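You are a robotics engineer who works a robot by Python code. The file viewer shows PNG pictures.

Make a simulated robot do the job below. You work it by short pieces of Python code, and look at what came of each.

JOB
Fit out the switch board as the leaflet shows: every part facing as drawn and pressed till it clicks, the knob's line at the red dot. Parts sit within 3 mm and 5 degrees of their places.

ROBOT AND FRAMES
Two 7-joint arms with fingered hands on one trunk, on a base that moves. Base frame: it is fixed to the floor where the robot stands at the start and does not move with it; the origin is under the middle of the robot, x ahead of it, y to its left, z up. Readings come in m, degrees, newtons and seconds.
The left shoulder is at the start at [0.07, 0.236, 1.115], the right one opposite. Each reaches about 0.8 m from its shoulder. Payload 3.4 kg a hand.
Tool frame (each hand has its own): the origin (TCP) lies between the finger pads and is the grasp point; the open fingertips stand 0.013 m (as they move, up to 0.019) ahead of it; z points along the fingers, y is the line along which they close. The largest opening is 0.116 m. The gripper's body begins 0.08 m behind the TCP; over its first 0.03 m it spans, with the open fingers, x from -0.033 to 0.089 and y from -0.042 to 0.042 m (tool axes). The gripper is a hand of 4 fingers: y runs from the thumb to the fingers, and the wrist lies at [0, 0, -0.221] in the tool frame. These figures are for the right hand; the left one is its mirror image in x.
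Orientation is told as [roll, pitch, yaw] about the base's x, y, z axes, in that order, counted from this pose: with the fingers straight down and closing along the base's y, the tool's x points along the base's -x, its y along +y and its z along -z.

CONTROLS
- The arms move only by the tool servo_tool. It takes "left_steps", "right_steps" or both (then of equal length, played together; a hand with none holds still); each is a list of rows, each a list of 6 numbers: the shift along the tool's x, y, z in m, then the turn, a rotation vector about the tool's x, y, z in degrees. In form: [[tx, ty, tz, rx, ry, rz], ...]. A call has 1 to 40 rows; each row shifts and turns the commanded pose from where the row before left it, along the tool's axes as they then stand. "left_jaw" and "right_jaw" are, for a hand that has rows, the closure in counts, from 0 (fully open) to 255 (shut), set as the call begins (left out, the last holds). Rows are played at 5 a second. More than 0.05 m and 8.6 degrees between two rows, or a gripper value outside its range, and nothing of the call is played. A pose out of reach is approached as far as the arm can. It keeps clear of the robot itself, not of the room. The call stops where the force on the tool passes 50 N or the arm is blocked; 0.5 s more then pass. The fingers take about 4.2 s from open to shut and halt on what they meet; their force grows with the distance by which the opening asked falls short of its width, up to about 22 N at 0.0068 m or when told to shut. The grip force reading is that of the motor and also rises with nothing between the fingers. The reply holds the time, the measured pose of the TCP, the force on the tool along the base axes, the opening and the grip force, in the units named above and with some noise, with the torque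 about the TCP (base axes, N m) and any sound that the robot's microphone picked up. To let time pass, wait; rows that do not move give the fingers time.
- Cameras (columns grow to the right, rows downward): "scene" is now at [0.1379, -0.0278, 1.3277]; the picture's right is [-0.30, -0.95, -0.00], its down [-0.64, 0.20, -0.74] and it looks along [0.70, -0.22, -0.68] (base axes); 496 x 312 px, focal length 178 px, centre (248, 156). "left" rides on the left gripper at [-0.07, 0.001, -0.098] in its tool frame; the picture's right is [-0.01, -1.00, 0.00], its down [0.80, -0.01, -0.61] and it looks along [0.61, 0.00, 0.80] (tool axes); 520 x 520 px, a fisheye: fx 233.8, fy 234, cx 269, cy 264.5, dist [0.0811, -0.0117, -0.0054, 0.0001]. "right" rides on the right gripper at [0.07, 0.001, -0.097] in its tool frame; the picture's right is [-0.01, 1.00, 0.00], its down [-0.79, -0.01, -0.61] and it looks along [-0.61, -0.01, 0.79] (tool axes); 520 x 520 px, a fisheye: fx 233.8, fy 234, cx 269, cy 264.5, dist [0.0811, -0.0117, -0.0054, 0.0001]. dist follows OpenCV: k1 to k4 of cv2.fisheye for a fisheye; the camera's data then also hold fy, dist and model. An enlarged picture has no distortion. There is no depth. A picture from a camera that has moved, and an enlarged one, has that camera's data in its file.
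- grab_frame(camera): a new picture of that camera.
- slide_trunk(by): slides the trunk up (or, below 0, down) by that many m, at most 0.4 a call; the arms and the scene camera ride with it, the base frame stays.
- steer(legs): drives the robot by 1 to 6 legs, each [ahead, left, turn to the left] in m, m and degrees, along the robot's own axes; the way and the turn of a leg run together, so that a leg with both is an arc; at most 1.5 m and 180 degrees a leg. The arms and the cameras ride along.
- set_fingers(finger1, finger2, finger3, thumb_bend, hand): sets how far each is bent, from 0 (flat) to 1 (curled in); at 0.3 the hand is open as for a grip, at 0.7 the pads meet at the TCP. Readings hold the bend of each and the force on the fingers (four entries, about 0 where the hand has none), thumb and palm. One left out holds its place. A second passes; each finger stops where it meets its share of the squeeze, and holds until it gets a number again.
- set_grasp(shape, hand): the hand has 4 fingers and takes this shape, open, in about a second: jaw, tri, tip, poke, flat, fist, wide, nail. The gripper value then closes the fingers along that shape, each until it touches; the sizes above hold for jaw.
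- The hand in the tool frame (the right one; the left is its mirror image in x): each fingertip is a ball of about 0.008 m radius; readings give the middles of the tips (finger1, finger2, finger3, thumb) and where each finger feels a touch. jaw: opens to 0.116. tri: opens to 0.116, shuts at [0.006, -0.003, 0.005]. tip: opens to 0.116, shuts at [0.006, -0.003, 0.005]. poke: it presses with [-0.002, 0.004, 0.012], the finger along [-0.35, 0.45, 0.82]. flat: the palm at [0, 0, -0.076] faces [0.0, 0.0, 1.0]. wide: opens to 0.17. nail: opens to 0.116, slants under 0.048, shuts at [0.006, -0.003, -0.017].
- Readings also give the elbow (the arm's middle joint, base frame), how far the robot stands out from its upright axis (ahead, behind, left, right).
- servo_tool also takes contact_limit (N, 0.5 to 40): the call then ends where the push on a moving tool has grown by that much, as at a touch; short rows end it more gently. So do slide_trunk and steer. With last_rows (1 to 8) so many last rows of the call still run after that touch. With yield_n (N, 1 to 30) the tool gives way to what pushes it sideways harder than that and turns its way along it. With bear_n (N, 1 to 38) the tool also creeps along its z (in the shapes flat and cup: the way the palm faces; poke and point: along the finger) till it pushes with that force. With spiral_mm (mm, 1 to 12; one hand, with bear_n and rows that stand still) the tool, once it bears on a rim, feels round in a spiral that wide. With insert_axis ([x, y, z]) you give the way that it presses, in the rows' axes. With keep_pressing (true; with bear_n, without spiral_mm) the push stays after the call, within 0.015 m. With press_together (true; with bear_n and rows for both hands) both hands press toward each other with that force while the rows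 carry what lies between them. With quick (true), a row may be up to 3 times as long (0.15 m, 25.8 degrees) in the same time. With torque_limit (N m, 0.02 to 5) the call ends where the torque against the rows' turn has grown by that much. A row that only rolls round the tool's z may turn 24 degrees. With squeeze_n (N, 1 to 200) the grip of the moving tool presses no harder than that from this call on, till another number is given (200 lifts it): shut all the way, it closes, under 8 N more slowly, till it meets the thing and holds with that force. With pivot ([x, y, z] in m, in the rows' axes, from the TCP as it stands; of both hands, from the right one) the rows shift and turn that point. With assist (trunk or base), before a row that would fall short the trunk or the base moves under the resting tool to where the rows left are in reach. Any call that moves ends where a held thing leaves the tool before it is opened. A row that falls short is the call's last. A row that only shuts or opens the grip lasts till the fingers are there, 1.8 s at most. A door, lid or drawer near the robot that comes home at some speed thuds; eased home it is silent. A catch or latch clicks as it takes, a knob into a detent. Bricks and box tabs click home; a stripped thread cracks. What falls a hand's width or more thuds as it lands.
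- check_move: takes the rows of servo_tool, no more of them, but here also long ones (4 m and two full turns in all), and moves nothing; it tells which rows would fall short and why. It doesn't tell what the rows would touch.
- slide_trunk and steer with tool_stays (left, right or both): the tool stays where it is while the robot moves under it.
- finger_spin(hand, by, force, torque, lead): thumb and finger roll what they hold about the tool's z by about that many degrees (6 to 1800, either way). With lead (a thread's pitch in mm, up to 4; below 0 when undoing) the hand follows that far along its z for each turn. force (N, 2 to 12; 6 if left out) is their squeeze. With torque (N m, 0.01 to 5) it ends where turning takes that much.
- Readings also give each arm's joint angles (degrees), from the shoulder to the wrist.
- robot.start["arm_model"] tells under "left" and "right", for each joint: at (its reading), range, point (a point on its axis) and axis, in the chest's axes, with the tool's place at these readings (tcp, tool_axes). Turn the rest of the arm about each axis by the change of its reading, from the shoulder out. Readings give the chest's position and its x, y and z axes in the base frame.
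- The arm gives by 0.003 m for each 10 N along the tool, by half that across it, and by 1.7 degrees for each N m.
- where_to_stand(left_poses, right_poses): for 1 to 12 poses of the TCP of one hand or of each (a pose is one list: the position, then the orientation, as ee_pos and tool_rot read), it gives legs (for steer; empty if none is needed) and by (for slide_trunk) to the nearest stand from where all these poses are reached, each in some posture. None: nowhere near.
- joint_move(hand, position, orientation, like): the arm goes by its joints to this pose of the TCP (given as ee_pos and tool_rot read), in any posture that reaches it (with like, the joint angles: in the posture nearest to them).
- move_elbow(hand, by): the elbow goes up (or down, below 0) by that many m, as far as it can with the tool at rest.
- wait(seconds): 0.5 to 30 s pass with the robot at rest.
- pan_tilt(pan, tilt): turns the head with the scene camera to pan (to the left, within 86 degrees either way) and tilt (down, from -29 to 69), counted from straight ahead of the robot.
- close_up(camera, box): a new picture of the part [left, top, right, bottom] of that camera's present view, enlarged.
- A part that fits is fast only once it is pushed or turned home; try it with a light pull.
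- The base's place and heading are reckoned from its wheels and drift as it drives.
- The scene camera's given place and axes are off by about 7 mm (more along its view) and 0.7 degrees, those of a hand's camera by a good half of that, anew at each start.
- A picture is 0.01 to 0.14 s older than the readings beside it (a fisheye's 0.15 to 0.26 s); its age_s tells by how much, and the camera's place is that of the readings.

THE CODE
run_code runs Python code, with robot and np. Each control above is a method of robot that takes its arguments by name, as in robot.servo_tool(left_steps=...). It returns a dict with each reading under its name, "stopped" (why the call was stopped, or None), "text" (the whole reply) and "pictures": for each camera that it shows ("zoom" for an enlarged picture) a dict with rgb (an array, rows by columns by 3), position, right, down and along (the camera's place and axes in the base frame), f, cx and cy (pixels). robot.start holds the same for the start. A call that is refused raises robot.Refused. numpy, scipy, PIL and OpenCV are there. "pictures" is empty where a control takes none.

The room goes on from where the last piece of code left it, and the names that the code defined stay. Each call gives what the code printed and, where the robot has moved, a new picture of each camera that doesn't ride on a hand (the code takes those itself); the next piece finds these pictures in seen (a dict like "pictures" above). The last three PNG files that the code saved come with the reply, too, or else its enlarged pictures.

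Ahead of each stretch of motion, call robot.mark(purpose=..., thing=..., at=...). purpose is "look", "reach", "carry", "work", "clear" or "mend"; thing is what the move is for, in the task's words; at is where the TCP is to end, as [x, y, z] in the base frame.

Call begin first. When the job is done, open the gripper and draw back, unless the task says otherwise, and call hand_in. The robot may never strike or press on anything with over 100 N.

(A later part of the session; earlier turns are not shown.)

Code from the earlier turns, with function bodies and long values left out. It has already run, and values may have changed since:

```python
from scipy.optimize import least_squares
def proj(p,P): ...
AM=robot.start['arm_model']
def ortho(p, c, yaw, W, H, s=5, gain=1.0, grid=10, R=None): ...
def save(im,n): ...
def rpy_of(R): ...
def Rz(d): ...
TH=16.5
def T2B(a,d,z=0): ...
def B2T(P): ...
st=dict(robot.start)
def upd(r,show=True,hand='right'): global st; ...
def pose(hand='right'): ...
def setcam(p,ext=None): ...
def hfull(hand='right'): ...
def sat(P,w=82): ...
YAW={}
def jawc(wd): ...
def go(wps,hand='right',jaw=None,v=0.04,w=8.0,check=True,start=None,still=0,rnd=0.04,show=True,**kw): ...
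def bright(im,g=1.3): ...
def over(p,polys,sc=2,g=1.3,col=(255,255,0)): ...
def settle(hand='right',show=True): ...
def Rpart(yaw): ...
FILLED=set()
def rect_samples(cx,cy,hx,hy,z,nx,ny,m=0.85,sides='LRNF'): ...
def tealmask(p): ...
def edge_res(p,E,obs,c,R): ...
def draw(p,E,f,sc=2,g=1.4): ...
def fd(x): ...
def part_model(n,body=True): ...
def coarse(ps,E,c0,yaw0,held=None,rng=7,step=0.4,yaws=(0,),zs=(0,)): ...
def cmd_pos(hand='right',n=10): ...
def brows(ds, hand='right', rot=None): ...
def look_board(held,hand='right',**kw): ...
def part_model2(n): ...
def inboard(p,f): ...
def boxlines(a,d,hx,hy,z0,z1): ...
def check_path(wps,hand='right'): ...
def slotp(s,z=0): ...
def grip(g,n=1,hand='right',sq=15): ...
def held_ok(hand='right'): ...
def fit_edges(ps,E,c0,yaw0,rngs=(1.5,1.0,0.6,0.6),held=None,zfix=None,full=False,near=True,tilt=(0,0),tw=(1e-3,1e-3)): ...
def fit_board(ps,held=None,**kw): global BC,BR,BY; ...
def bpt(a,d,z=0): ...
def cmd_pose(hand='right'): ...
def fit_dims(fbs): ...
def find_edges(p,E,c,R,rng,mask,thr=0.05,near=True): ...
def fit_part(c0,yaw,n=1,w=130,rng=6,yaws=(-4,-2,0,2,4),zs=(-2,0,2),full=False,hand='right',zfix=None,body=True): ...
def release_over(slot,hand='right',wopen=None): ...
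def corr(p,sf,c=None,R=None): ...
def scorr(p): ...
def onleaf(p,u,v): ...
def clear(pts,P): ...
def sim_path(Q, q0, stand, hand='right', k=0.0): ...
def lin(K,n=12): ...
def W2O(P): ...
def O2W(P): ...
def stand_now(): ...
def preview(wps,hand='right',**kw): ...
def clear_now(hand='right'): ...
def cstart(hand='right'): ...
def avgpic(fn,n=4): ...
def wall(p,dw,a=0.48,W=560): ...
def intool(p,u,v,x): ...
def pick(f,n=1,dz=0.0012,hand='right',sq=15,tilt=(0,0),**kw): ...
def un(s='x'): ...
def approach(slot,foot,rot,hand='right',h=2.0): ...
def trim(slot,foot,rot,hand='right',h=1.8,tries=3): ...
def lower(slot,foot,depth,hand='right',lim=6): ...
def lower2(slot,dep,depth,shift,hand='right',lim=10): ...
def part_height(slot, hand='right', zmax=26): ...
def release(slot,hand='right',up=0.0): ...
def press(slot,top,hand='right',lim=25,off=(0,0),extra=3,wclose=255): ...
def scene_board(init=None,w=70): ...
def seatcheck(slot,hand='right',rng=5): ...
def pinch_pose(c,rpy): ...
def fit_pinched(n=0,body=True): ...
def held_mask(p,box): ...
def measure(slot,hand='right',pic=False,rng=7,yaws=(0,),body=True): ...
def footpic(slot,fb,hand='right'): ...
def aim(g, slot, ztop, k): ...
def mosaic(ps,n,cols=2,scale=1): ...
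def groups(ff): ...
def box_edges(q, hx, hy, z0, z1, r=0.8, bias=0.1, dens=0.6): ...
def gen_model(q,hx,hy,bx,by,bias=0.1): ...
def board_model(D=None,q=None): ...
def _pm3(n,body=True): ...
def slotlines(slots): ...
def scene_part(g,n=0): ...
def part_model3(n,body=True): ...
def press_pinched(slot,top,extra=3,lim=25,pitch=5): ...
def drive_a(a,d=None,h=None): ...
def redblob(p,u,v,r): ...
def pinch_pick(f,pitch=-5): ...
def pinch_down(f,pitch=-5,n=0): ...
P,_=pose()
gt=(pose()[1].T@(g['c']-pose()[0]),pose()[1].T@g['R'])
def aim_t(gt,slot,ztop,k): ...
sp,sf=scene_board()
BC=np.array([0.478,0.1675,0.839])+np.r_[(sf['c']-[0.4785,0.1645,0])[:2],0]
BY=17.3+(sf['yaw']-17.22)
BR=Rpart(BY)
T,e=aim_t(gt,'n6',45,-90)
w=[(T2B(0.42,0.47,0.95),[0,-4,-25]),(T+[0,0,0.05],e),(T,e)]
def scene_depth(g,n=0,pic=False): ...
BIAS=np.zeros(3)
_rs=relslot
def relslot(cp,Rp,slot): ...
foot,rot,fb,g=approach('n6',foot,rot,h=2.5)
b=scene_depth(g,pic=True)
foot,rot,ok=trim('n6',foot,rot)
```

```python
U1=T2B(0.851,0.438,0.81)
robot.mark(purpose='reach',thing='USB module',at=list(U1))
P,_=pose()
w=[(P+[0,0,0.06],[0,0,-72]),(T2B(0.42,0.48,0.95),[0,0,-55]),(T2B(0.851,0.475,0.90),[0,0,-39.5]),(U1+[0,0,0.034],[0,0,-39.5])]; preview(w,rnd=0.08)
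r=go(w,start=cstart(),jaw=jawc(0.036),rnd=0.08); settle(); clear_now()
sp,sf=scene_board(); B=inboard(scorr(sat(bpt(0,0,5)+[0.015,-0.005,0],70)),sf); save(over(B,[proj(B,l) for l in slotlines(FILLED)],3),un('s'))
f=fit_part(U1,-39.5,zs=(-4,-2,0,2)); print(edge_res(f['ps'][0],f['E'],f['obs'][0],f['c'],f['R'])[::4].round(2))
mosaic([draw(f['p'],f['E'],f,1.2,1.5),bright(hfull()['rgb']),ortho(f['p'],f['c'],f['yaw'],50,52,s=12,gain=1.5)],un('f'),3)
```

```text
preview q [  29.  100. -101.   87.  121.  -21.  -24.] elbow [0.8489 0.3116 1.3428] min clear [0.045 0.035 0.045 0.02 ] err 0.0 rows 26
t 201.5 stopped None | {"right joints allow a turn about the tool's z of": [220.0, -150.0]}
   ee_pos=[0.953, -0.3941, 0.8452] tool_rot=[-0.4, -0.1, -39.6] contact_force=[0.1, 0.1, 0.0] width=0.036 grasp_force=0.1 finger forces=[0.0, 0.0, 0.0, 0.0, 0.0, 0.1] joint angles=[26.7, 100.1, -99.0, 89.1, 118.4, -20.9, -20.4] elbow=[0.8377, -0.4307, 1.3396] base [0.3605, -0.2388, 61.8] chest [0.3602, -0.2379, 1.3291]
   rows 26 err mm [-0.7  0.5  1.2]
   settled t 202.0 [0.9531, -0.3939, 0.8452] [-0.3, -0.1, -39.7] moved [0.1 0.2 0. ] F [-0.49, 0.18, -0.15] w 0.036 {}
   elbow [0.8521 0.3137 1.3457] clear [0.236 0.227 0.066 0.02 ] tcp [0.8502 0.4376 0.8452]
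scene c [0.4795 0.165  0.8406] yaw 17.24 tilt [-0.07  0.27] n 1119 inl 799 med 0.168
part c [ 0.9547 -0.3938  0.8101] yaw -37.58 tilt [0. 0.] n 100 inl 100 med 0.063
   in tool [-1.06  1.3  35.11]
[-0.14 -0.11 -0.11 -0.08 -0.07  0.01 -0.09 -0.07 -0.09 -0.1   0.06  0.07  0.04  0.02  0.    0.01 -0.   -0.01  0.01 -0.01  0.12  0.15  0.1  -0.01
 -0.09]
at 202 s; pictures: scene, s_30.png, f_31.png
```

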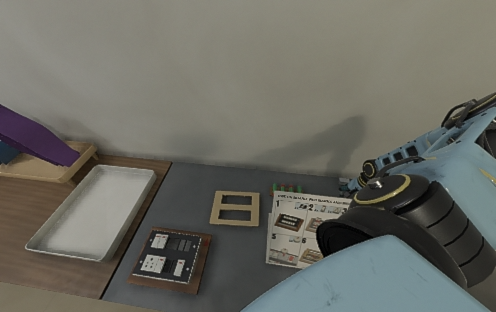

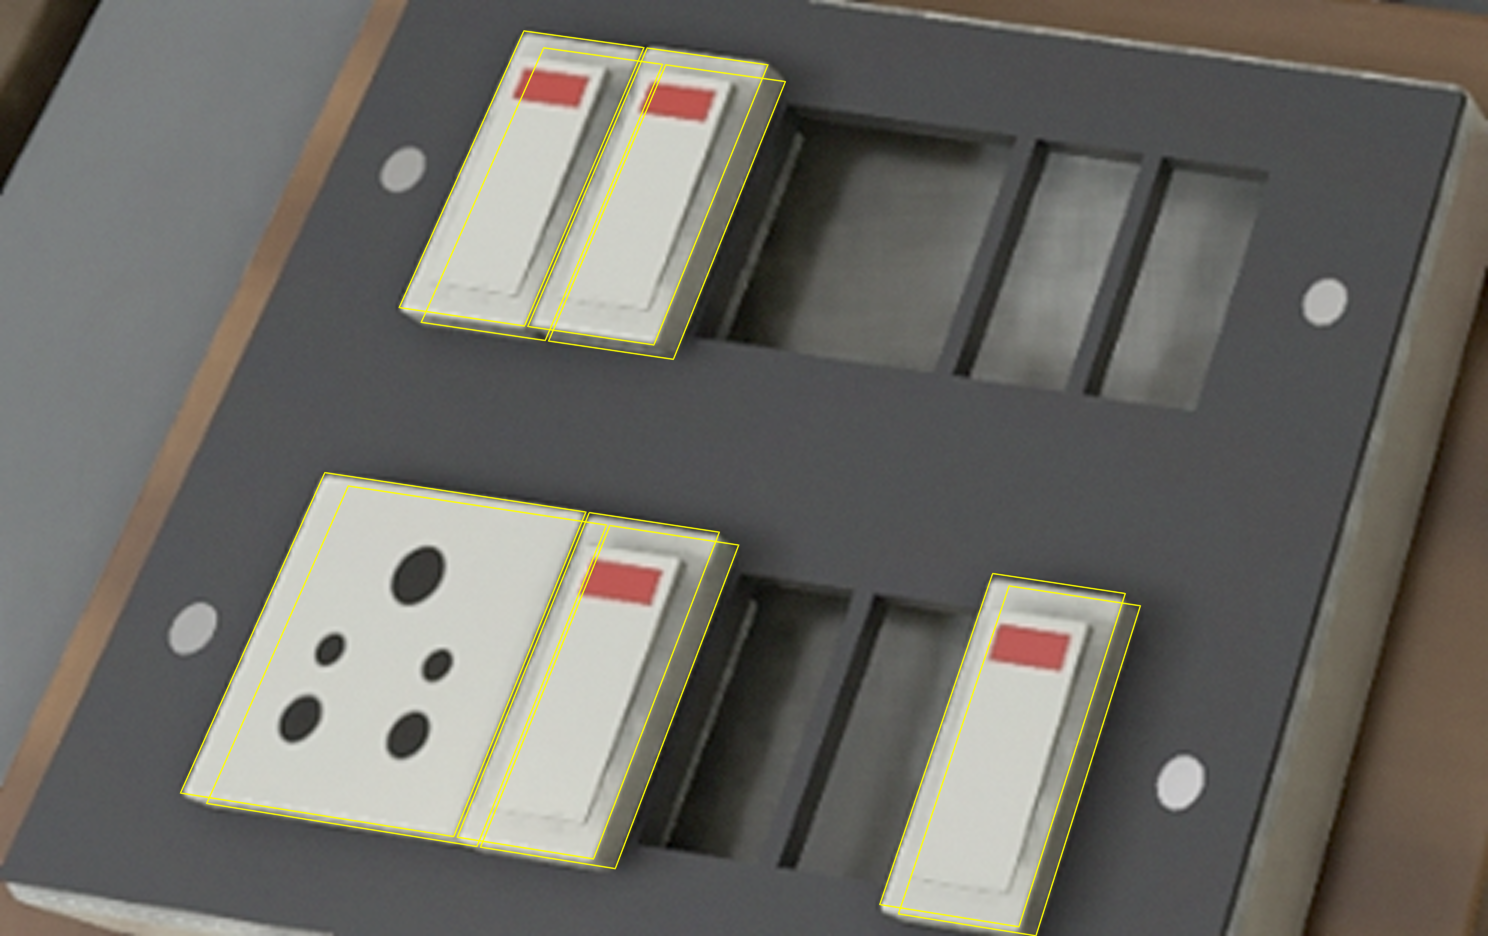

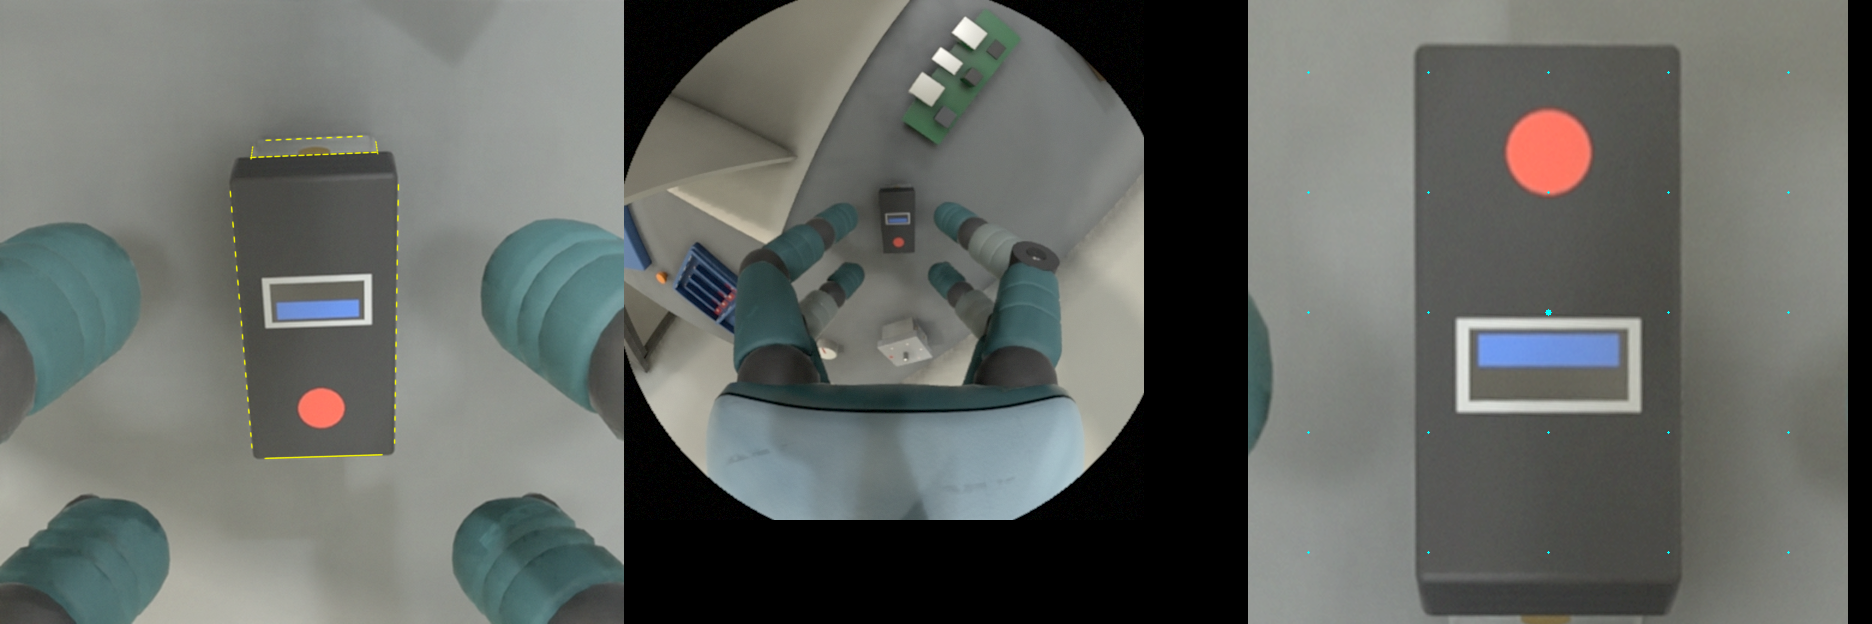

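```python
KIND=['sw']; _pm4=part_model3
def circ(cx,cy,r,z=0,n=24): return np.array([[cx+r*np.cos(t),cy+r*np.sin(t),z,np.cos(t),np.sin(t),0,-np.sin(t),np.cos(t),0] for t in np.arange(n)*2*np.pi/n])
EXTRA={'usb':np.zeros((0,9))}
def part_model3(n,body=True):
    E=_pm4(n,body).copy()
    if KIND[0]=='usb':
        m=E[:,2]>-10; E[m,:3]-=0.1*E[m,3:6]; E=np.vstack([E,EXTRA['usb']])
    return E
KIND[0]='usb'
f=fit_part(f['c'],f['yaw'],rng=1,yaws=(0,),zs=(0,1))
X_=np.vstack([rect_samples(0,-4.4,7.7,3.95,0,12,6,0.75),circ(0,13.3,3.55)])
ob=find_edges(f['ps'][0],X_,f['c'],f['R'],0.6,tealmask(f['p'])); rr=edge_res(f['ps'][0],X_,ob,f['c'],f['R']); print(rr.round(2))
X_=X_[[o[0] for o in ob]]; X_[:,:3]+=rr[:,None]*X_[:,3:6]; EXTRA['usb']=X_
preview([(f['c']+[0,0,0.0018],[0,-3.5,f['yaw']])])
g=pick(f,dz=0.0016,tilt=(0,-3.5)); print(g['ok']); clear_now()
```

```text
part c [ 0.9545 -0.3936  0.8108] yaw -37.52 tilt [0. 0.] n 100 inl 100 med 0.028
   in tool [-0.76  1.31 34.39]
[-0.04 -0.04 -0.03 -0.03 -0.03 -0.04  0.07  0.08  0.08  0.08  0.07  0.07  0.08  0.09  0.09  0.09  0.08  0.09  0.09  0.09  0.08  0.08  0.08  0.08
 -0.05  0.03 -0.   -0.04 -0.07 -0.08 -0.1  -0.13 -0.14 -0.14 -0.17 -0.16 -0.15 -0.12 -0.11 -0.09 -0.06 -0.03  0.02  0.06  0.06  0.06  0.05  0.05
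  0.04]
   preview q [ 23.  94. -98.  85. 107. -17.  -9.] elbow [0.843  0.3236 1.3189] min clear [0.21  0.2   0.049 0.014] err 0.0 rows 3
t 203.4 stopped None | {"right joints allow a turn about the tool's z of": [180.0, -160.0]}
   ee_pos=[0.953, -0.3941, 0.8103] tool_rot=[0.3, -3.4, -37.6] contact_force=[-0.5, 0.2, -0.1] width=0.036 grasp_force=0.1 finger forces=[0.1, 0.1, 0.1, 0.1, 0.0, 0.0] joint angles=[23.1, 94.1, -98.2, 85.6, 107.2, -15.8, -10.1] elbow=[0.8413, -0.4198, 1.3159] base [0.3605, -0.2388, 61.8] chest [0.3602, -0.2379, 1.3291]
   rows 4 err mm [-1.5 -0.5 -2.1]
   settled t 203.9 [0.9533, -0.3937, 0.8102] [0.2, -3.4, -37.4] moved [ 0.3  0.4 -0.1] F [-0.12, -0.09, -0.17] w 0.036 {}
part c [ 0.9528 -0.3939  0.8084] yaw -37.38 tilt [0. 0.] n 148 inl 148 med 0.035
   in tool [ 0.34 -0.49  1.75]
t 205.5 stopped None | {'left_mean force': [0.04, -0.14, 0.13], 'right_mean force': [-0.19, 0.07, 0.44], 'right_touch': [[0.0193, 0.012, 0.0058], [-0.0175, 0.0113, 0.004], [-0.0196, -0.0108, 0.0041], [0.0181, -0.0094, 0.0042]], "right joints allow a turn about the tool's z of": [180.0, -160.0]}
   ee_pos=[0.9533, -0.3937, 0.8102] tool_rot=[0.2, -3.4, -37.4] contact_force=[0.8, -0.5, 0.6] width=0.0175 grasp_force=14.9 finger forces=[15.0, 13.4, 13.0, 0.0, 15.3, 0.0] joint angles=[23.2, 94.0, -98.2, 85.5, 107.1, -15.9, -10.1] elbow=[0.8413, -0.4198, 1.3159] base [0.3605, -0.2388, 61.8] chest [0.3602, -0.2379, 1.3291]
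part c [ 0.9536 -0.3931  0.8093] yaw -37.83 tilt [0. 0.] n 124 inl 119 med 0.042
   in tool [0.22 0.64 0.9 ]
True
   elbow [0.8434 0.3232 1.3197] clear [0.211 0.201 0.048 0.013] tcp [0.8501 0.4379 0.8102]
at 206 s; pictures: scene, p134.png
```

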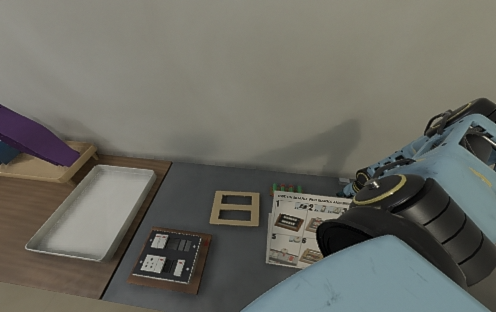

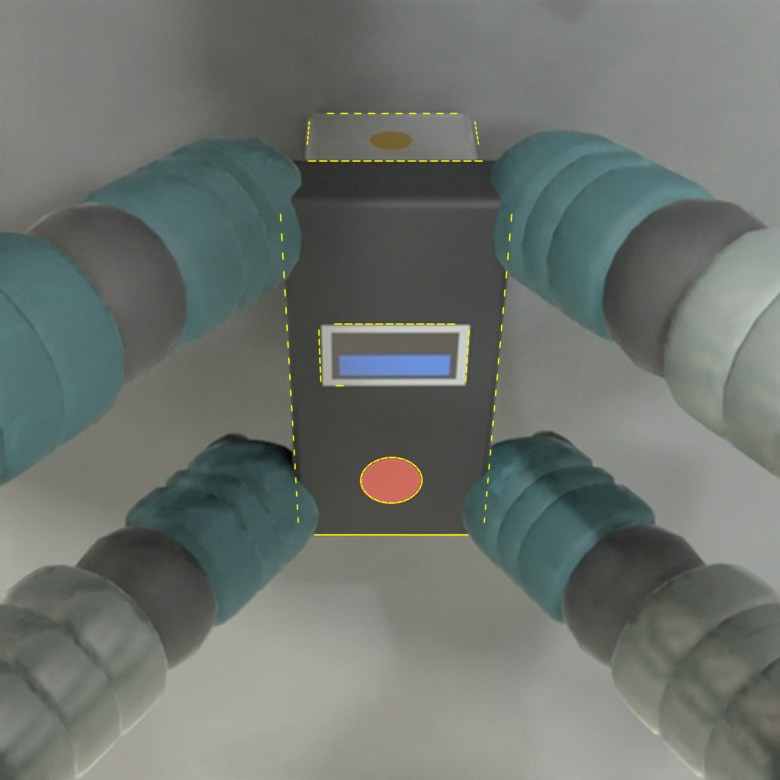

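```python
def held_t(g): P,R=pose(); return (R.T@(g['c']-P),R.T@g['R'])
def trim(slot,foot,rot,hand='right',h=1.8,tries=3):
    for i in range(tries):
        if abs(foot[0])<0.6 and abs(foot[1])<0.6 and abs(rot[2])<0.6 and foot[2]<4: return foot,rot,True
        k=1.0 if np.hypot(*foot[:2])>2 else 0.8
        upd(robot.servo_tool(**{hand+'_steps':brows([(-k*foot[0],-k*foot[1],min(0,h-foot[2]))],hand,rot=(0,0,-rot[2]))}),False); settle(hand)
        foot,rot,fb,g=measure(slot,hand)
    return foot,rot,abs(foot[0])<0.7 and abs(foot[1])<0.8
gt=held_t(g); BR=Rpart(BY)
robot.mark(purpose='carry',thing='USB module',at=list(slotp('n5',24)))
T,e=aim_t(gt,'n5',46,0); P,_=pose(); print(T,e)
w=[(P+[0.004,0,0.05],[0,-3.4,-37]),(T2B(0.84,0.485,0.915),[0,-3.4,-33]),(T2B(0.41,0.48,0.95),[0,-3.4,0]),(T+[0,0,0.05],e),(T,e)]; preview(w,rnd=0.08)
r=go(w,start=cstart(),rnd=0.08); settle(); clear_now()
foot,rot,fb,g=measure('n5',pic=True,yaws=(-0.5,0,0.5))
```

```text
[0.4564 0.1237 0.8862] [ 0.2    -3.4    17.8232]
   preview q [ 46.  -3. -83.  76.  42. -89.  31.] elbow [0.4805 0.2389 1.1431] min clear [0.048 0.038 0.048 0.016] err 0.0 rows 27
t 212.2 stopped None | {'right_touch': [[0.0186, 0.0121, 0.0053], [-0.0183, 0.0107, 0.0042], [-0.0188, -0.011, 0.0037], [0.0181, -0.0098, 0.0048]], "right joints allow a turn about the tool's z of": [130.0, -210.0]}
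   ee_pos=[0.4554, 0.1234, 0.8851] tool_rot=[0.4, -3.4, 17.8] contact_force=[0.6, -0.4, 0.4] width=0.0175 grasp_force=15.4 finger forces=[14.9, 14.2, 13.7, 0.1, 15.4, 0.0] joint angles=[47.3, -1.7, -84.9, 77.4, 43.8, -87.6, 32.7] elbow=[0.6655, -0.0923, 1.1453] base [0.3604, -0.2388, 61.8] chest [0.3577, -0.2358, 1.3294]
   rows 27 err mm [-1.  -0.3 -1.1]
   settled t 212.7 [0.4554, 0.1232, 0.8851] [0.4, -3.4, 17.8] moved [ 0.  -0.2  0. ] F [0.3, -0.61, -0.08] w 0.0175 {}
   elbow [0.4776 0.243  1.1472] clear [0.073 0.063 0.073 0.275] tcp [0.2131 0.1073 0.8851]
board c [0.4777 0.1674 0.8391] yaw 17.39 tilt [-0.05  0.2 ] n 195 inl 177 med 0.063
part c [0.455  0.1237 0.8843] yaw 16.71 tilt [-0.01 -1.17] n 124 inl 122 med 0.027
   in tool [0.27 0.64 0.77]
   part top [ 0.51  0.21 45.26] foot [ 1.2   0.23 16.26] rot [ 0.04 -1.37 -0.68]
at 213 s; pictures: scene, m_32.png
```

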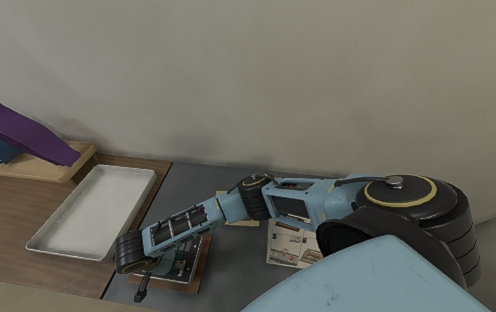

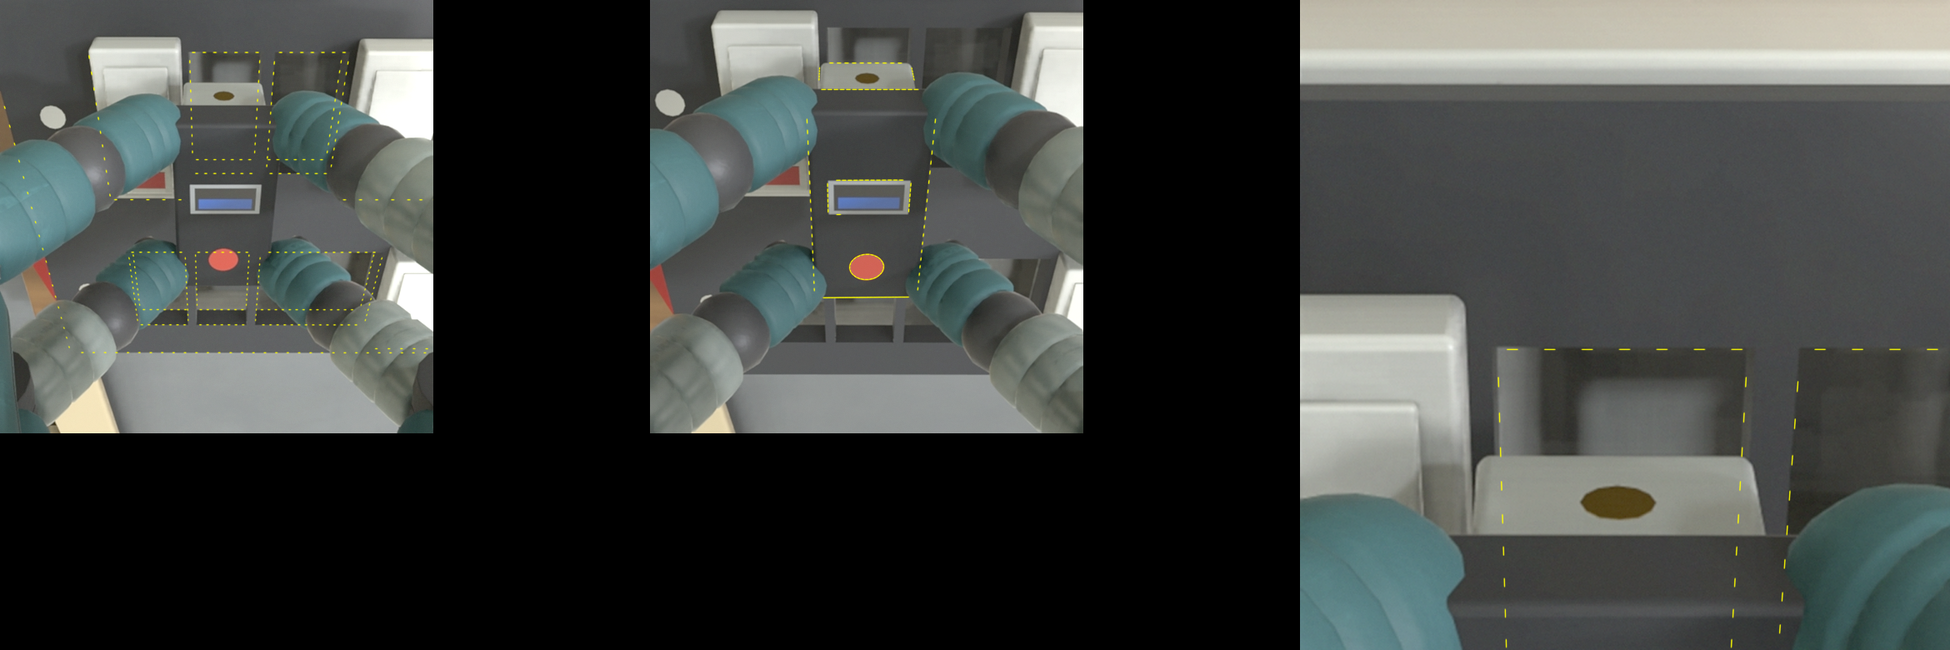

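```python
foot,rot,fb,g=approach('n5',foot,rot,h=2.5)
foot,rot,ok=trim('n5',foot,rot)
if ok: dep=lower('n5',foot,6.5,lim=9); print(BR.T@st['right_mean force'],st['right_finger forces'])
```

```text
settled t 214.3 [0.4565, 0.1239, 0.8723] [0.8, -3.4, 18.4] moved [ 0.   0.1 -0.2] F [-0.24, 0.28, -0.4] w 0.0171 {}
board c [0.4791 0.1665 0.8389] yaw 17.34 tilt [0.08 0.1 ] n 225 inl 194 med 0.072
part c [0.4562 0.1241 0.8715] yaw 17.82 tilt [ 0.15 -0.21] n 123 inl 123 med 0.034
   in tool [0.3  0.25 0.81]
   part top [-0.56  0.5  32.64] foot [-0.4   0.54  3.64] rot [ 0.07 -0.31  0.48]
t 215.8 stopped None | {'right_touch': [[0.0189, 0.0107, 0.005], [-0.0197, 0.0115, 0.0043], [-0.0174, -0.0119, 0.0053], [0.0176, -0.0106, 0.0051]], "right joints allow a turn about the tool's z of": [130.0, -210.0]}
   ee_pos=[0.4546, 0.1235, 0.864] tool_rot=[0.8, -3.4, 18.3] contact_force=[0.7, -1.1, 2.8] width=0.0171 grasp_force=15.2 finger forces=[14.7, 14.2, 17.6, 0.0, 14.7, 0.0] joint angles=[45.8, -2.5, -86.0, 73.7, 42.5, -84.0, 31.1] elbow=[0.6561, -0.0978, 1.1417] base [0.3604, -0.2389, 61.8] chest [0.3587, -0.2356, 1.3291]
   settled t 216.3 [0.4546, 0.1234, 0.8639] [0.8, -3.3, 18.4] moved [ 0.  -0.1 -0.1] F [-0.01, -0.38, 4.22] w 0.0171 {}
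board c [0.4776 0.1666 0.8393] yaw 17.35 tilt [-0.06  0.13] n 260 inl 208 med 0.080
   depth 5.22
[ 0.3498 -0.1275  4.2207] [15.0, 14.4, 18.6, 0.1, 14.6, 0.0]
at 216 s; pictures: scene, l_33.png
```

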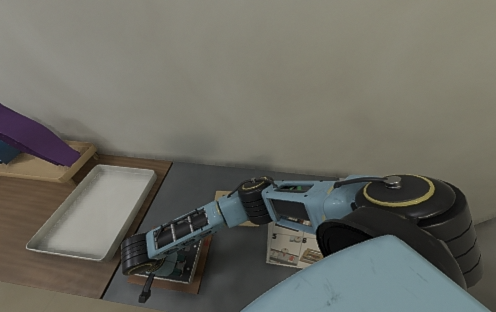

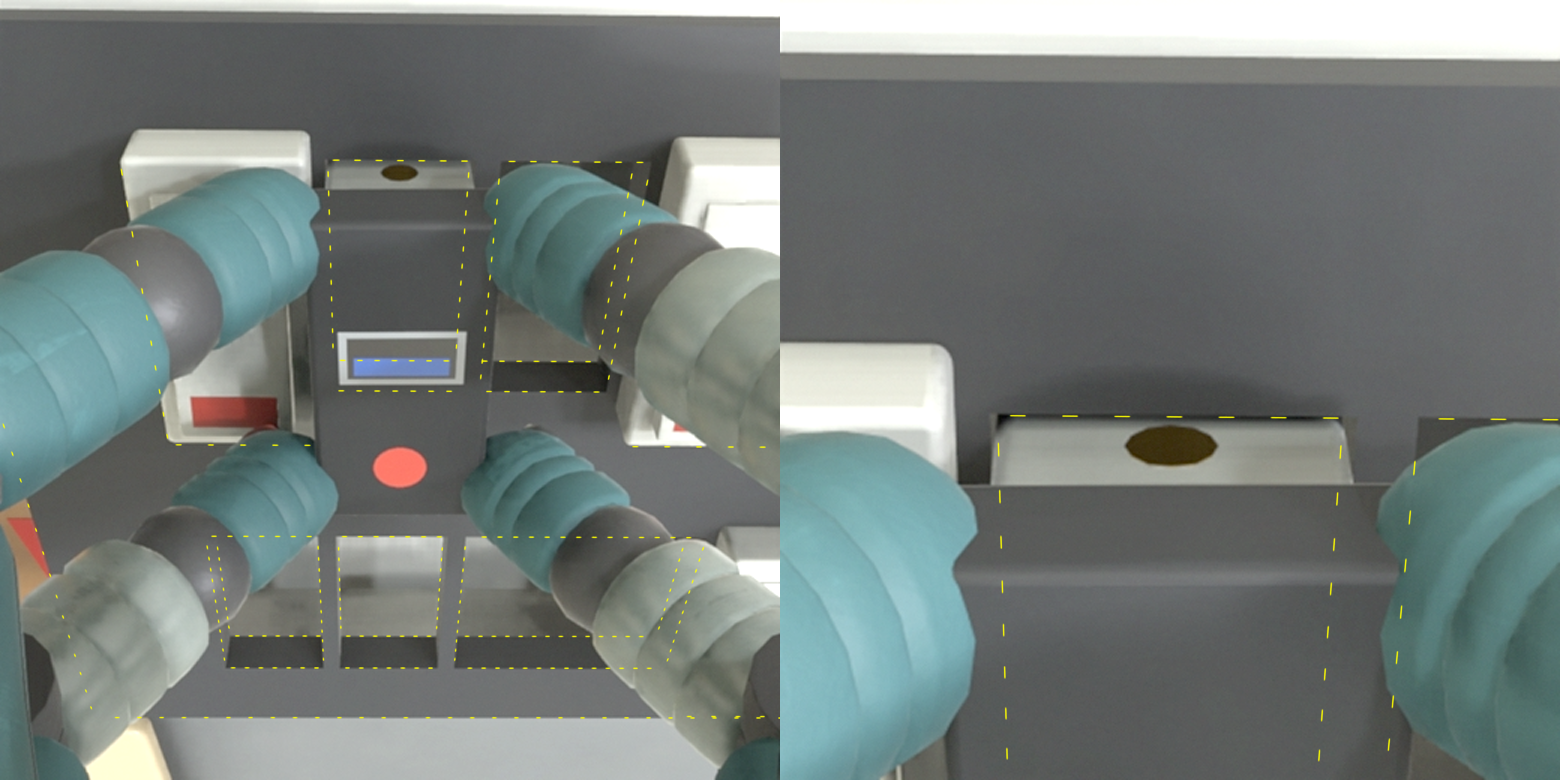

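```python
import inspect
print(pose())
```

```text
(array([0.4546, 0.1234, 0.8639]), array([[-0.9473, -0.3164,  0.0502],
       [-0.3151,  0.9485,  0.0314],
       [-0.0576,  0.0139, -0.9982]]))
at 216 s; pictures: none, as the robot has not moved
```

```python
robot.mark(purpose='work',thing='first USB module: press till it clicks',at=[float(x) for x in slotp('n5',22)])
top=release('n5',up=0.8); top=23.8
r=press('n5',top,off=(0,18),extra=1)
print(r['text'][-600:])
FILLED.add('n5'); seatcheck('n5')
```

```text
t 218.2 stopped None | {'left_mean force': [-0.08, -0.08, 0.19], 'right_mean force': [0.03, 0.21, 2.3], 'right_touch': [None, None, [-0.0157, -0.0219, 0.0129], None], "right joints allow a turn about the tool's z of": [130.0, -210.0]}
   ee_pos=[0.4544, 0.1239, 0.864] tool_rot=[0.8, -3.3, 18.4] contact_force=[-1.1, 0.7, 2.3] width=0.0266 grasp_force=0.0 finger forces=[0.1, 0.0, 1.9, 0.0, 0.1, 0.1] joint angles=[45.8, -2.5, -86.0, 73.7, 42.5, -84.1, 31.1] elbow=[0.6574, -0.0941, 1.1414] base [0.3604, -0.2388, 61.8] chest [0.3578, -0.2351, 1.3296]
board c [0.4775 0.1667 0.8394] yaw 17.35 tilt [-0.08  0.15] n 256 inl 228 med 0.076
   part top at 20.75 0.11
t 224.9 stopped stopped in row 14 (right hand): the force on the tool changed by as much as was asked; the commanded pose now lies on the row's line, as far along as the tool got | {"right joints allow a turn about the tool's z of": [140.0, -210.0], 'heard': 'snap', 'stopped in row 14 (right hand)': "the force on the tool changed by as much as was asked; the commanded pose now lies on the row's line, as far along as the tool got"}
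   ee_pos=[0.4735, 0.1313, 0.8616] tool_rot=[1.1, -2.8, 18.8] contact_force=[0.6, -0.9, 2.5] width=0.0 grasp_force=14.7 finger forces=[0.0, 0.1, 0.1, 0.0, 0.0, 0.0] joint angles=[47.1, -0.1, -85.8, 74.1, 44.4, -82.6, 29.0] elbow=[0.6703, -0.0996, 1.1424] base [0.3604, -0.2388, 61.9] chest [0.3584, -0.2352, 1.3277]
   settled t 225.4 [0.4735, 0.1311, 0.8617] [1.1, -3.1, 18.6] moved [ 0.  -0.2  0.1] F [0.09, -0.65, 3.52] w 0.0 {}
, 74.1, 44.4, -82.6, 29.0]
right_elbow: [0.6703, -0.0996, 1.1424]
right joints allow a turn about the tool's z of: [140.0, -210.0]
trunk travel left (down, up): [-0.835, 0.105]
robot x, y, heading: [0.3604, -0.2388, 61.9]
stands out: [0.432, 0.263, 0.558, 0.286]
chest position: [0.3584, -0.2352, 1.3277]
chest axes: [[0.4732, 0.8809, -0.0014], [-0.8809, 0.4732, -0.002], [-0.0011, 0.0021, 1.0]]
head pan, tilt: [-38.0, 47.9]
heard: snap
stopped in row 14 (right hand): the force on the tool changed by as much as was asked; the commanded pose now lies on the row's line, as far along as the tool got
board c [0.4788 0.1684 0.8399] yaw 17.32 tilt [0.11 0.18] n 234 inl 202 med 0.067
scene c [0.479  0.1631 0.8443] yaw 17.30 tilt [-0.2  -0.29] n 441 inl 225 med 0.245
at 225 s; pictures: scene, h_34.png, s_35.png
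```

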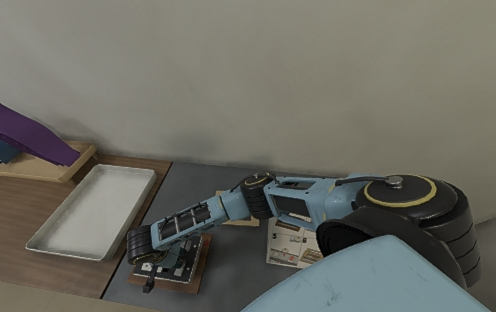

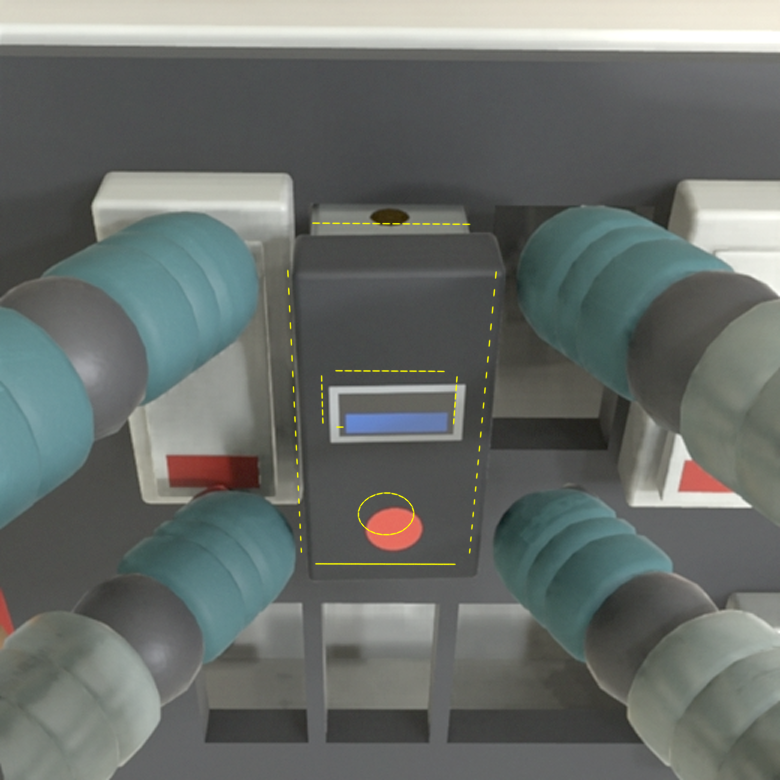

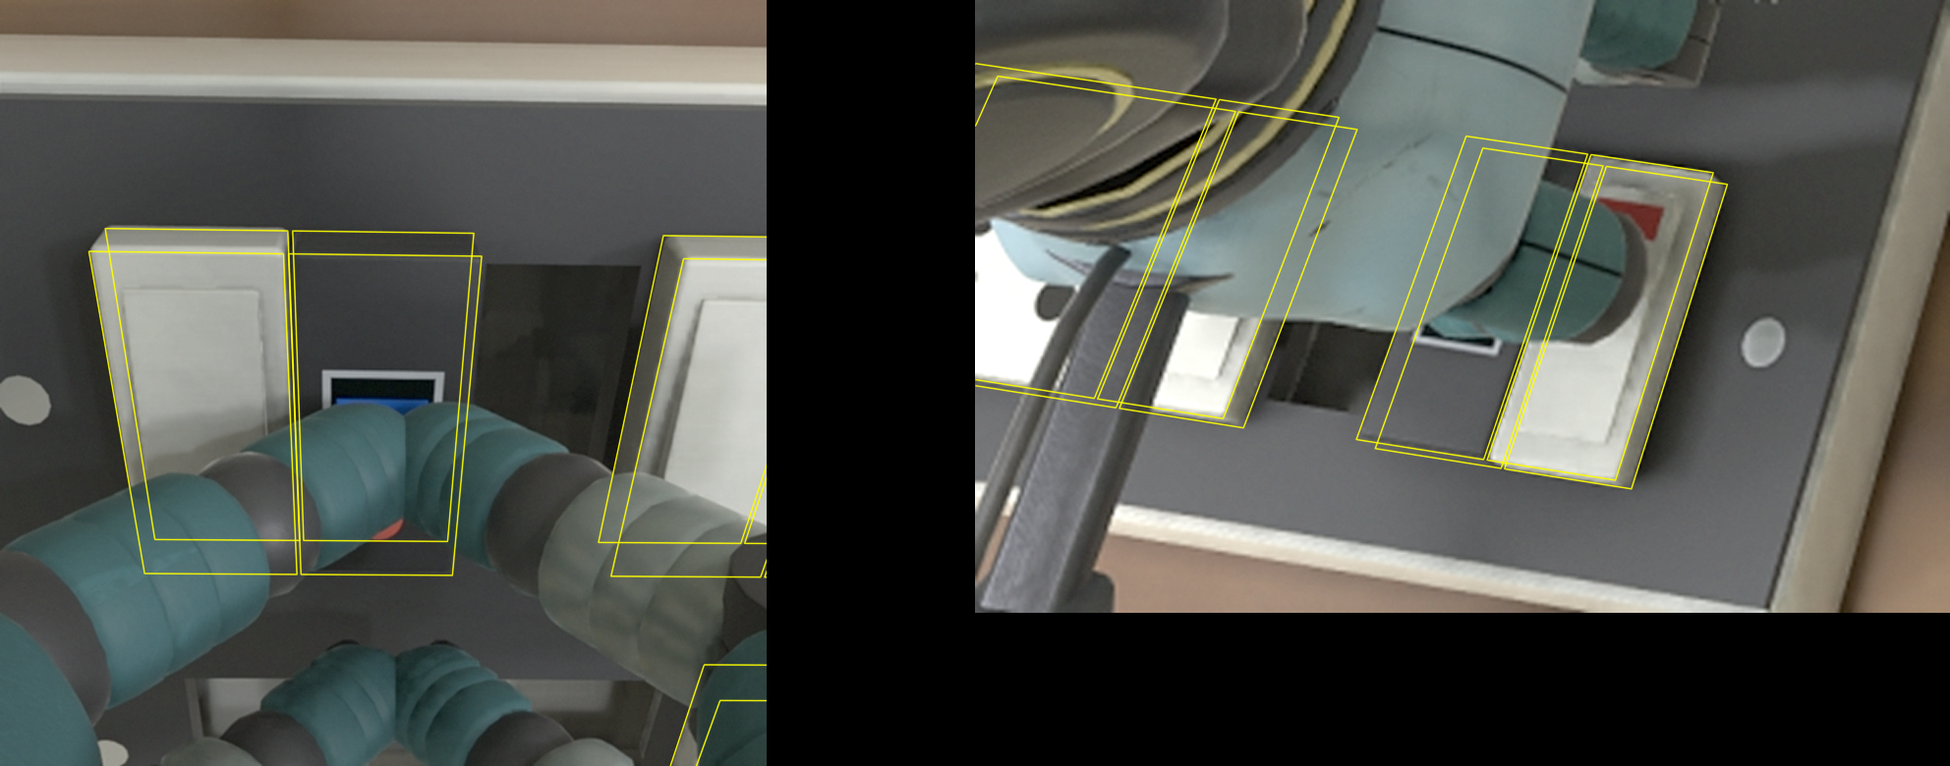

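```python
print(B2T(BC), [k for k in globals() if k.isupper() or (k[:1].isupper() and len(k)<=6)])
```

```text
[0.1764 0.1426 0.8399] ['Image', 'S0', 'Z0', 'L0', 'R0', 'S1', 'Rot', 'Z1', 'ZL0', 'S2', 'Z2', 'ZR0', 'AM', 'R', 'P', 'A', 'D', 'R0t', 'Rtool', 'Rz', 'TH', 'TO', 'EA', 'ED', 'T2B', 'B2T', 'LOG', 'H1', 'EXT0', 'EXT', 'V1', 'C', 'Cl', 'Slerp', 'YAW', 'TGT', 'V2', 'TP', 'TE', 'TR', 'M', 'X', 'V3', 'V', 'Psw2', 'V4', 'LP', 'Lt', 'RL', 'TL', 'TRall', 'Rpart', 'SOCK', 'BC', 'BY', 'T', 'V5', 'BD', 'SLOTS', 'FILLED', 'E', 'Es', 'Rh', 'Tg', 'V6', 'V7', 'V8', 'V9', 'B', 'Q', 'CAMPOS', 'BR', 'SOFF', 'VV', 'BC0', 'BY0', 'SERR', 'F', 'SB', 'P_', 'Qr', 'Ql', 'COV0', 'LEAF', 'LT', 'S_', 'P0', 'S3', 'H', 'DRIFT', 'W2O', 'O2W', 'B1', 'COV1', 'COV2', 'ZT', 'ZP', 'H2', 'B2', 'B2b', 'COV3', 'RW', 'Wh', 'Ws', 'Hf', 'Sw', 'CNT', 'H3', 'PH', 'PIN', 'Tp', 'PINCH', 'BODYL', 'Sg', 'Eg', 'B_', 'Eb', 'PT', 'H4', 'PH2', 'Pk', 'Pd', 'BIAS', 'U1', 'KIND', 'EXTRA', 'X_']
at 225 s; pictures: none, as the robot has not moved
```

```python
print(B2T(np.array(st['left_ee_pos'])),st['left_tool_rot'],B2T(np.array(st['left_elbow'])),AM['right']['range'])
print(B2T(np.array([0.059,-0.081])))
S_=stand_now(); P,R=pose(); Pl=P+[0,0,0.07]
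q1=sim_path(lin([(P,st['right_tool_rot']),(Pl,[0,0,18])],6),st['right_joint angles'],S_)[-1][0]
for a,d,h in [(0.34,-0.26,10),(0.36,-0.29,20),(0.39,-0.33,30),(0.36,-0.27,15)]:
    T=T2B(a,d); S2_=(T[0],T[1],TH+h,S_[3]); dh=S2_[2]-S_[2]
    mv=lambda X: Rz(dh)@(np.array(X)-[S_[0],S_[1],0])+[T[0],T[1],0]
    P1=mv(Pl); print((a,d,h),'hand',B2T(P1),'left',B2T(mv(st['left_ee_pos'])))
    K=[(P1,[0,0,18+dh]),(T2B(0.6,0.05,0.92),[0,0,-90]),(T2B(0.96,0.04,0.88),[0,0,-165]),(T2B(0.96,0.04,0.81),[0,-3.5,-165]),(T2B(0.96,0.04,0.9),[0,0,-165]),(T2B(0.6,0.05,0.92),[0,0,-75]),(slotp('n4',50),[0,-3.5,17]),(slotp('n4',20)+[0.018,0.005,0],[0,-3.5,17]),(T2B(0.615,0.07,0.81),[0,-3.5,-44]),(slotp('f5',20),[0,-3.5,17])]
    o=sim_path(lin(K),q1,S2_)
    for i in range(11,len(o),12): print('   ',o[i][0].round(0),B2T(o[i][1][3]),round(o[i][2],4))
```

```text
[ 0.0055 -0.2132  1.1711] [0.0, 0.0, 81.4] [ 0.1977 -0.4507  1.364 ] [[-66.0, 170.0], [-23.0, 147.0], [-147.0, 147.0], [2.0, 144.0], [-164.0, 164.0], [-115.0, 115.0], [-172.0, 172.0]]
[ 0.2963 -0.3308  0.    ]
(0.34, -0.26, 10) hand [0.2033 0.0992 0.9317] left [-0.1606 -0.0602  1.1711]
    [ 20.  88. -64. 134.  55. -62.  81.] [ 0.8242 -0.0819  1.3005] 0.0
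    [ 22.  97. -85.  73. 130. -36.  56.] [ 0.8307 -0.1051  1.3363] 0.0
    [ 21.  81. -86.  54. 131. -39.  53.] [ 0.8175 -0.0803  1.2648] 0.0
    [ 22. 101. -84.  76. 129. -37.  57.] [ 0.8308 -0.1115  1.3523] 0.0
    [ 14.  88. -58. 134.  55. -62.  66.] [ 0.8243 -0.0826  1.2998] 0.0
    [ 48.  -2. -81.  74.  43. -86.  -6.] [0.4866 0.0418 1.148 ] 0.0
    [ 47.  -4. -82.  64.  43. -80. -11.] [0.4765 0.0367 1.1469] 0.0
    [ 18.  72. -71. 112.  42. -56.  34.] [ 0.7996 -0.0666  1.2246] 0.0
    [ 50.  -3. -79.  58.  46. -78. -19.] [0.4816 0.0487 1.1579] 0.0
(0.36, -0.29, 20) hand [0.163  0.04   0.9317] left [-0.1677 -0.1802  1.1711]
    [ 17.  97. -66. 135.  56. -53.  89.] [ 0.8128 -0.0433  1.3389] 0.0
    [  32.  102. -107.   73.  149.  -31.   46.] [ 0.8223 -0.0733  1.3487] 0.0
    [  29.   84. -113.   55.  162.  -33.   39.] [ 0.8059 -0.0387  1.2771] 0.0
    [  33.  106. -105.   76.  144.  -33.   49.] [ 0.8232 -0.0831  1.3644] 0.0
    [  7.  98. -57. 135.  56. -52.  75.] [ 0.8108 -0.0389  1.3429] 0.0
    [ 47.   6. -75.  76.  43. -87.  -5.] [0.4878 0.047  1.1453] 0.0
    [ 46.   4. -75.  66.  42. -81. -10.] [0.4786 0.0423 1.1441] 0.0
    [  7.  77. -63. 113.  43. -51.  41.] [ 0.7956 -0.0346  1.2463] 0.0
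    [ 49.   6. -72.  60.  45. -79. -18.] [0.4848 0.0535 1.1536] 0.0
(0.39, -0.33, 30) hand [ 0.1387 -0.0393  0.9317] left [-0.1487 -0.3135  1.1711]
    [ 14. 103. -67. 134.  58. -45.  95.] [ 0.7949 -0.0161  1.3664] 0.0
    [  48.  106. -128.   73.  157.  -30.   42.] [ 0.8188 -0.0641  1.3508] 0.0
    [-23.  84. -67.  53. 164. -33.  33.] [ 0.7985 -0.0276  1.276 ] 0.0686
    [  41.  109. -120.   76.  157.  -31.   42.] [ 0.8177 -0.0671  1.3688] 0.0
    [-56. 147. -24. 134. 156.  15.  19.] [0.5981 0.0977 1.4332] 0.0358
    [-66. 147.  45.  93.  92. -44.  18.] [0.5601 0.1094 1.4085] 0.2866
    [-66. 147.  43.  89.  93. -41.  16.] [0.5609 0.1097 1.4074] 0.3176
    [-66. 126.  -2. 115.  29. -22. 100.] [0.6714 0.0944 1.3686] 0.1222
    [-66. 147.  39.  84. 101. -39.   3.] [0.5616 0.11   1.4065] 0.3198
(0.36, -0.27, 15) hand [0.1925 0.0759 0.9317] left [-0.1561 -0.1146  1.1711]
    [ 18.  91. -64. 136.  54. -59.  87.] [ 0.8295 -0.0551  1.3124] 0.0
    [ 25. 101. -95.  77. 138. -31.  53.] [ 0.8375 -0.0853  1.3509] 0.0
    [ 23.  85. -97.  60. 142. -33.  50.] [ 0.8267 -0.058   1.2813] 0.0
    [ 25. 105. -94.  80. 136. -32.  55.] [ 0.8372 -0.0929  1.3668] 0.0
    [  9.  91. -55. 136.  54. -59.  72.] [ 0.8294 -0.0545  1.313 ] 0.0
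    [ 47.  -1. -78.  73.  42. -87.  -6.] [0.4875 0.0459 1.1469] 0.0
    [ 47.  -3. -79.  63.  42. -81. -10.] [0.4777 0.0407 1.1462] 0.0
    [ 12.  73. -67. 114.  41. -55.  39.] [ 0.8071 -0.0463  1.2295] 0.0
    [ 49.  -1. -76.  57.  45. -78. -18.] [0.4838 0.0531 1.1565] 0.0
at 225 s; pictures: none, as the robot has not moved
```

```python
P,R=pose(); Pl=P+[0,0,0.06]
robot.mark(purpose='clear',thing='first USB module',at=[float(x) for x in Pl])
go([(Pl,[0,0,18])],start=cstart(),jaw=jawc(0.036),v=0.025)
Pu=T2B(0.96,0.04,0.81)
robot.mark(purpose='reach',thing='second USB module',at=[float(x) for x in Pu])
h0=st['robot x, y, heading'][2]
drive_a(0.35,-0.265,10); YAW['right']+=st['robot x, y, heading'][2]-h0
upd(robot.pan_tilt(pan=-45,tilt=48),False); settle()
p=scorr(sat(Pu,60)); p2=scorr(sat(T2B(0.615,0.07,0.81),60))
mosaic([p['rgb'],p2['rgb']],un('u')); SU=p; SL=p2
print(YAW,st['right_tool_rot'])
```

```text
t 226.9 stopped None | {"right joints allow a turn about the tool's z of": [160.0, -210.0]}
   ee_pos=[0.4726, 0.1307, 0.9235] tool_rot=[0.1, 0.0, 18.2] contact_force=[-0.1, 0.0, 0.5] width=0.0364 grasp_force=0.2 finger forces=[0.1, 0.1, 0.0, 0.0, 0.1, 0.0] joint angles=[50.2, 2.1, -80.3, 82.5, 49.6, -91.1, 29.9] elbow=[0.6851, -0.0956, 1.1566] base [0.3605, -0.2389, 61.8] chest [0.3587, -0.2351, 1.3279]
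   rows 5 err mm [-0.9 -0.4  1.8]
t 229.1 stopped None | {}
   ee_pos=[0.4481, 0.1147, 0.922] tool_rot=[0.1, 0.1, -17.7] contact_force=[1.3, 0.4, -0.6] width=0.0364 grasp_force=0.1 finger forces=[0.0, 0.1, 0.1, 0.0, 0.0, 0.0] joint angles=[50.2, 2.3, -80.2, 82.5, 49.6, -91.0, 29.8] elbow=[0.4898, -0.1882, 1.1547] base [0.1402, -0.1172, 25.9] chest [0.141, -0.1142, 1.3274]
   base [ 0.354  -0.2632  0.    ]
   settled t 230.7 [0.4468, 0.1165, 0.9228] [0.0, 0.0, -17.6] moved [ 0.   0.  -0.1] F [0.4, 0.06, -0.17] w 0.0364 {}
{'right': np.float64(-17.9)} [0.0, 0.0, -17.6]
at 231 s; pictures: scene, u_36.png
```

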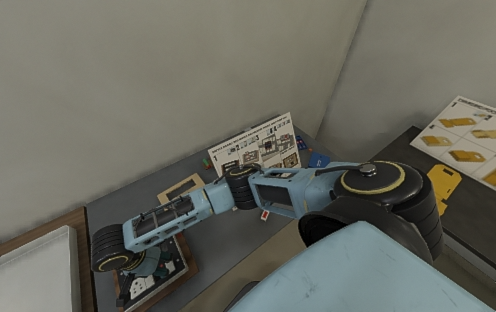

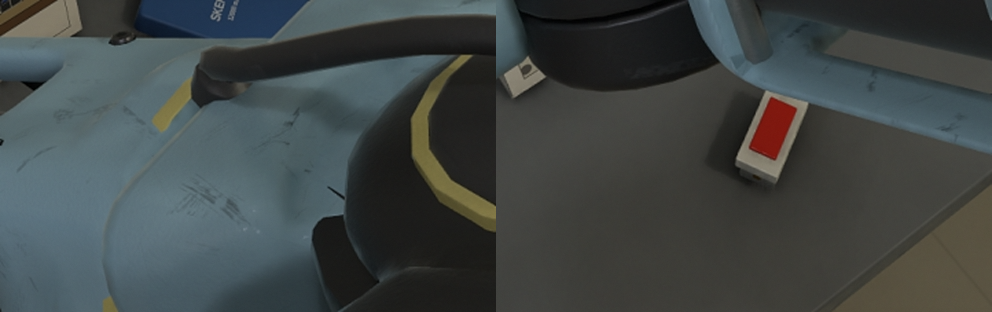

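```python
ims=[]
for nm in ['S0','S1','S2','S3','Z0','Z1','Z2','ZR0','R0']:
    x=globals()[nm]
    L_=x.values() if isinstance(x,dict) and 'rgb' not in x else (x if isinstance(x,list) else [x])
    for i,p in enumerate(L_):
        try:
            if isinstance(p,tuple): p=[q for q in p if isinstance(q,dict)][0]
            u,v=proj(p,Pu)[0]; h_,w_=p['rgb'].shape[:2]
            if 0<u<w_ and 0<v<h_ and (Pu-p['position'])@p['along']>0: print(nm,i,u,v,p['f']); ims.append(ortho(p,Pu,TH,300,300,s=2,grid=50,gain=1.3))
        except Exception as e: pass
mosaic(ims[:6],un('u'),3)
w=[(T2B(0.6,0.10,0.92),[0,0,-85]),(T2B(0.955,0.04,0.89),[0,0,-165])]
preview(w); print(check_path(w))
```

```text
S0 0 340.33563553363655 148.06032717338013 177.8
S2 0 183.36304985785057 166.1112849189961 177.8
Z0 5 310.52419438814746 156.39132589483108 1075.1
Z2 2 328.76093870739675 120.43972112718058 1075.1
R0 0 196.4558924180576 333.0154660832552 233.8
   preview q [ 19. 100. -80.  79. 125. -36.  62.] elbow [ 0.8417 -0.1145  1.3485] min clear [0.225 0.215 0.194 0.08 ] err 0.0 rows 22
(4, 'every row is in reach\nright fingertips at the last pose, as now bent (base frame): [[0.627, -0.628, 0.882], [0.59, -0.638, 0.882], [0.576, -0.588, 0.882], [0.613, -0.578, 0.883]]')
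at 231 s; pictures: scene, u_37.png
```

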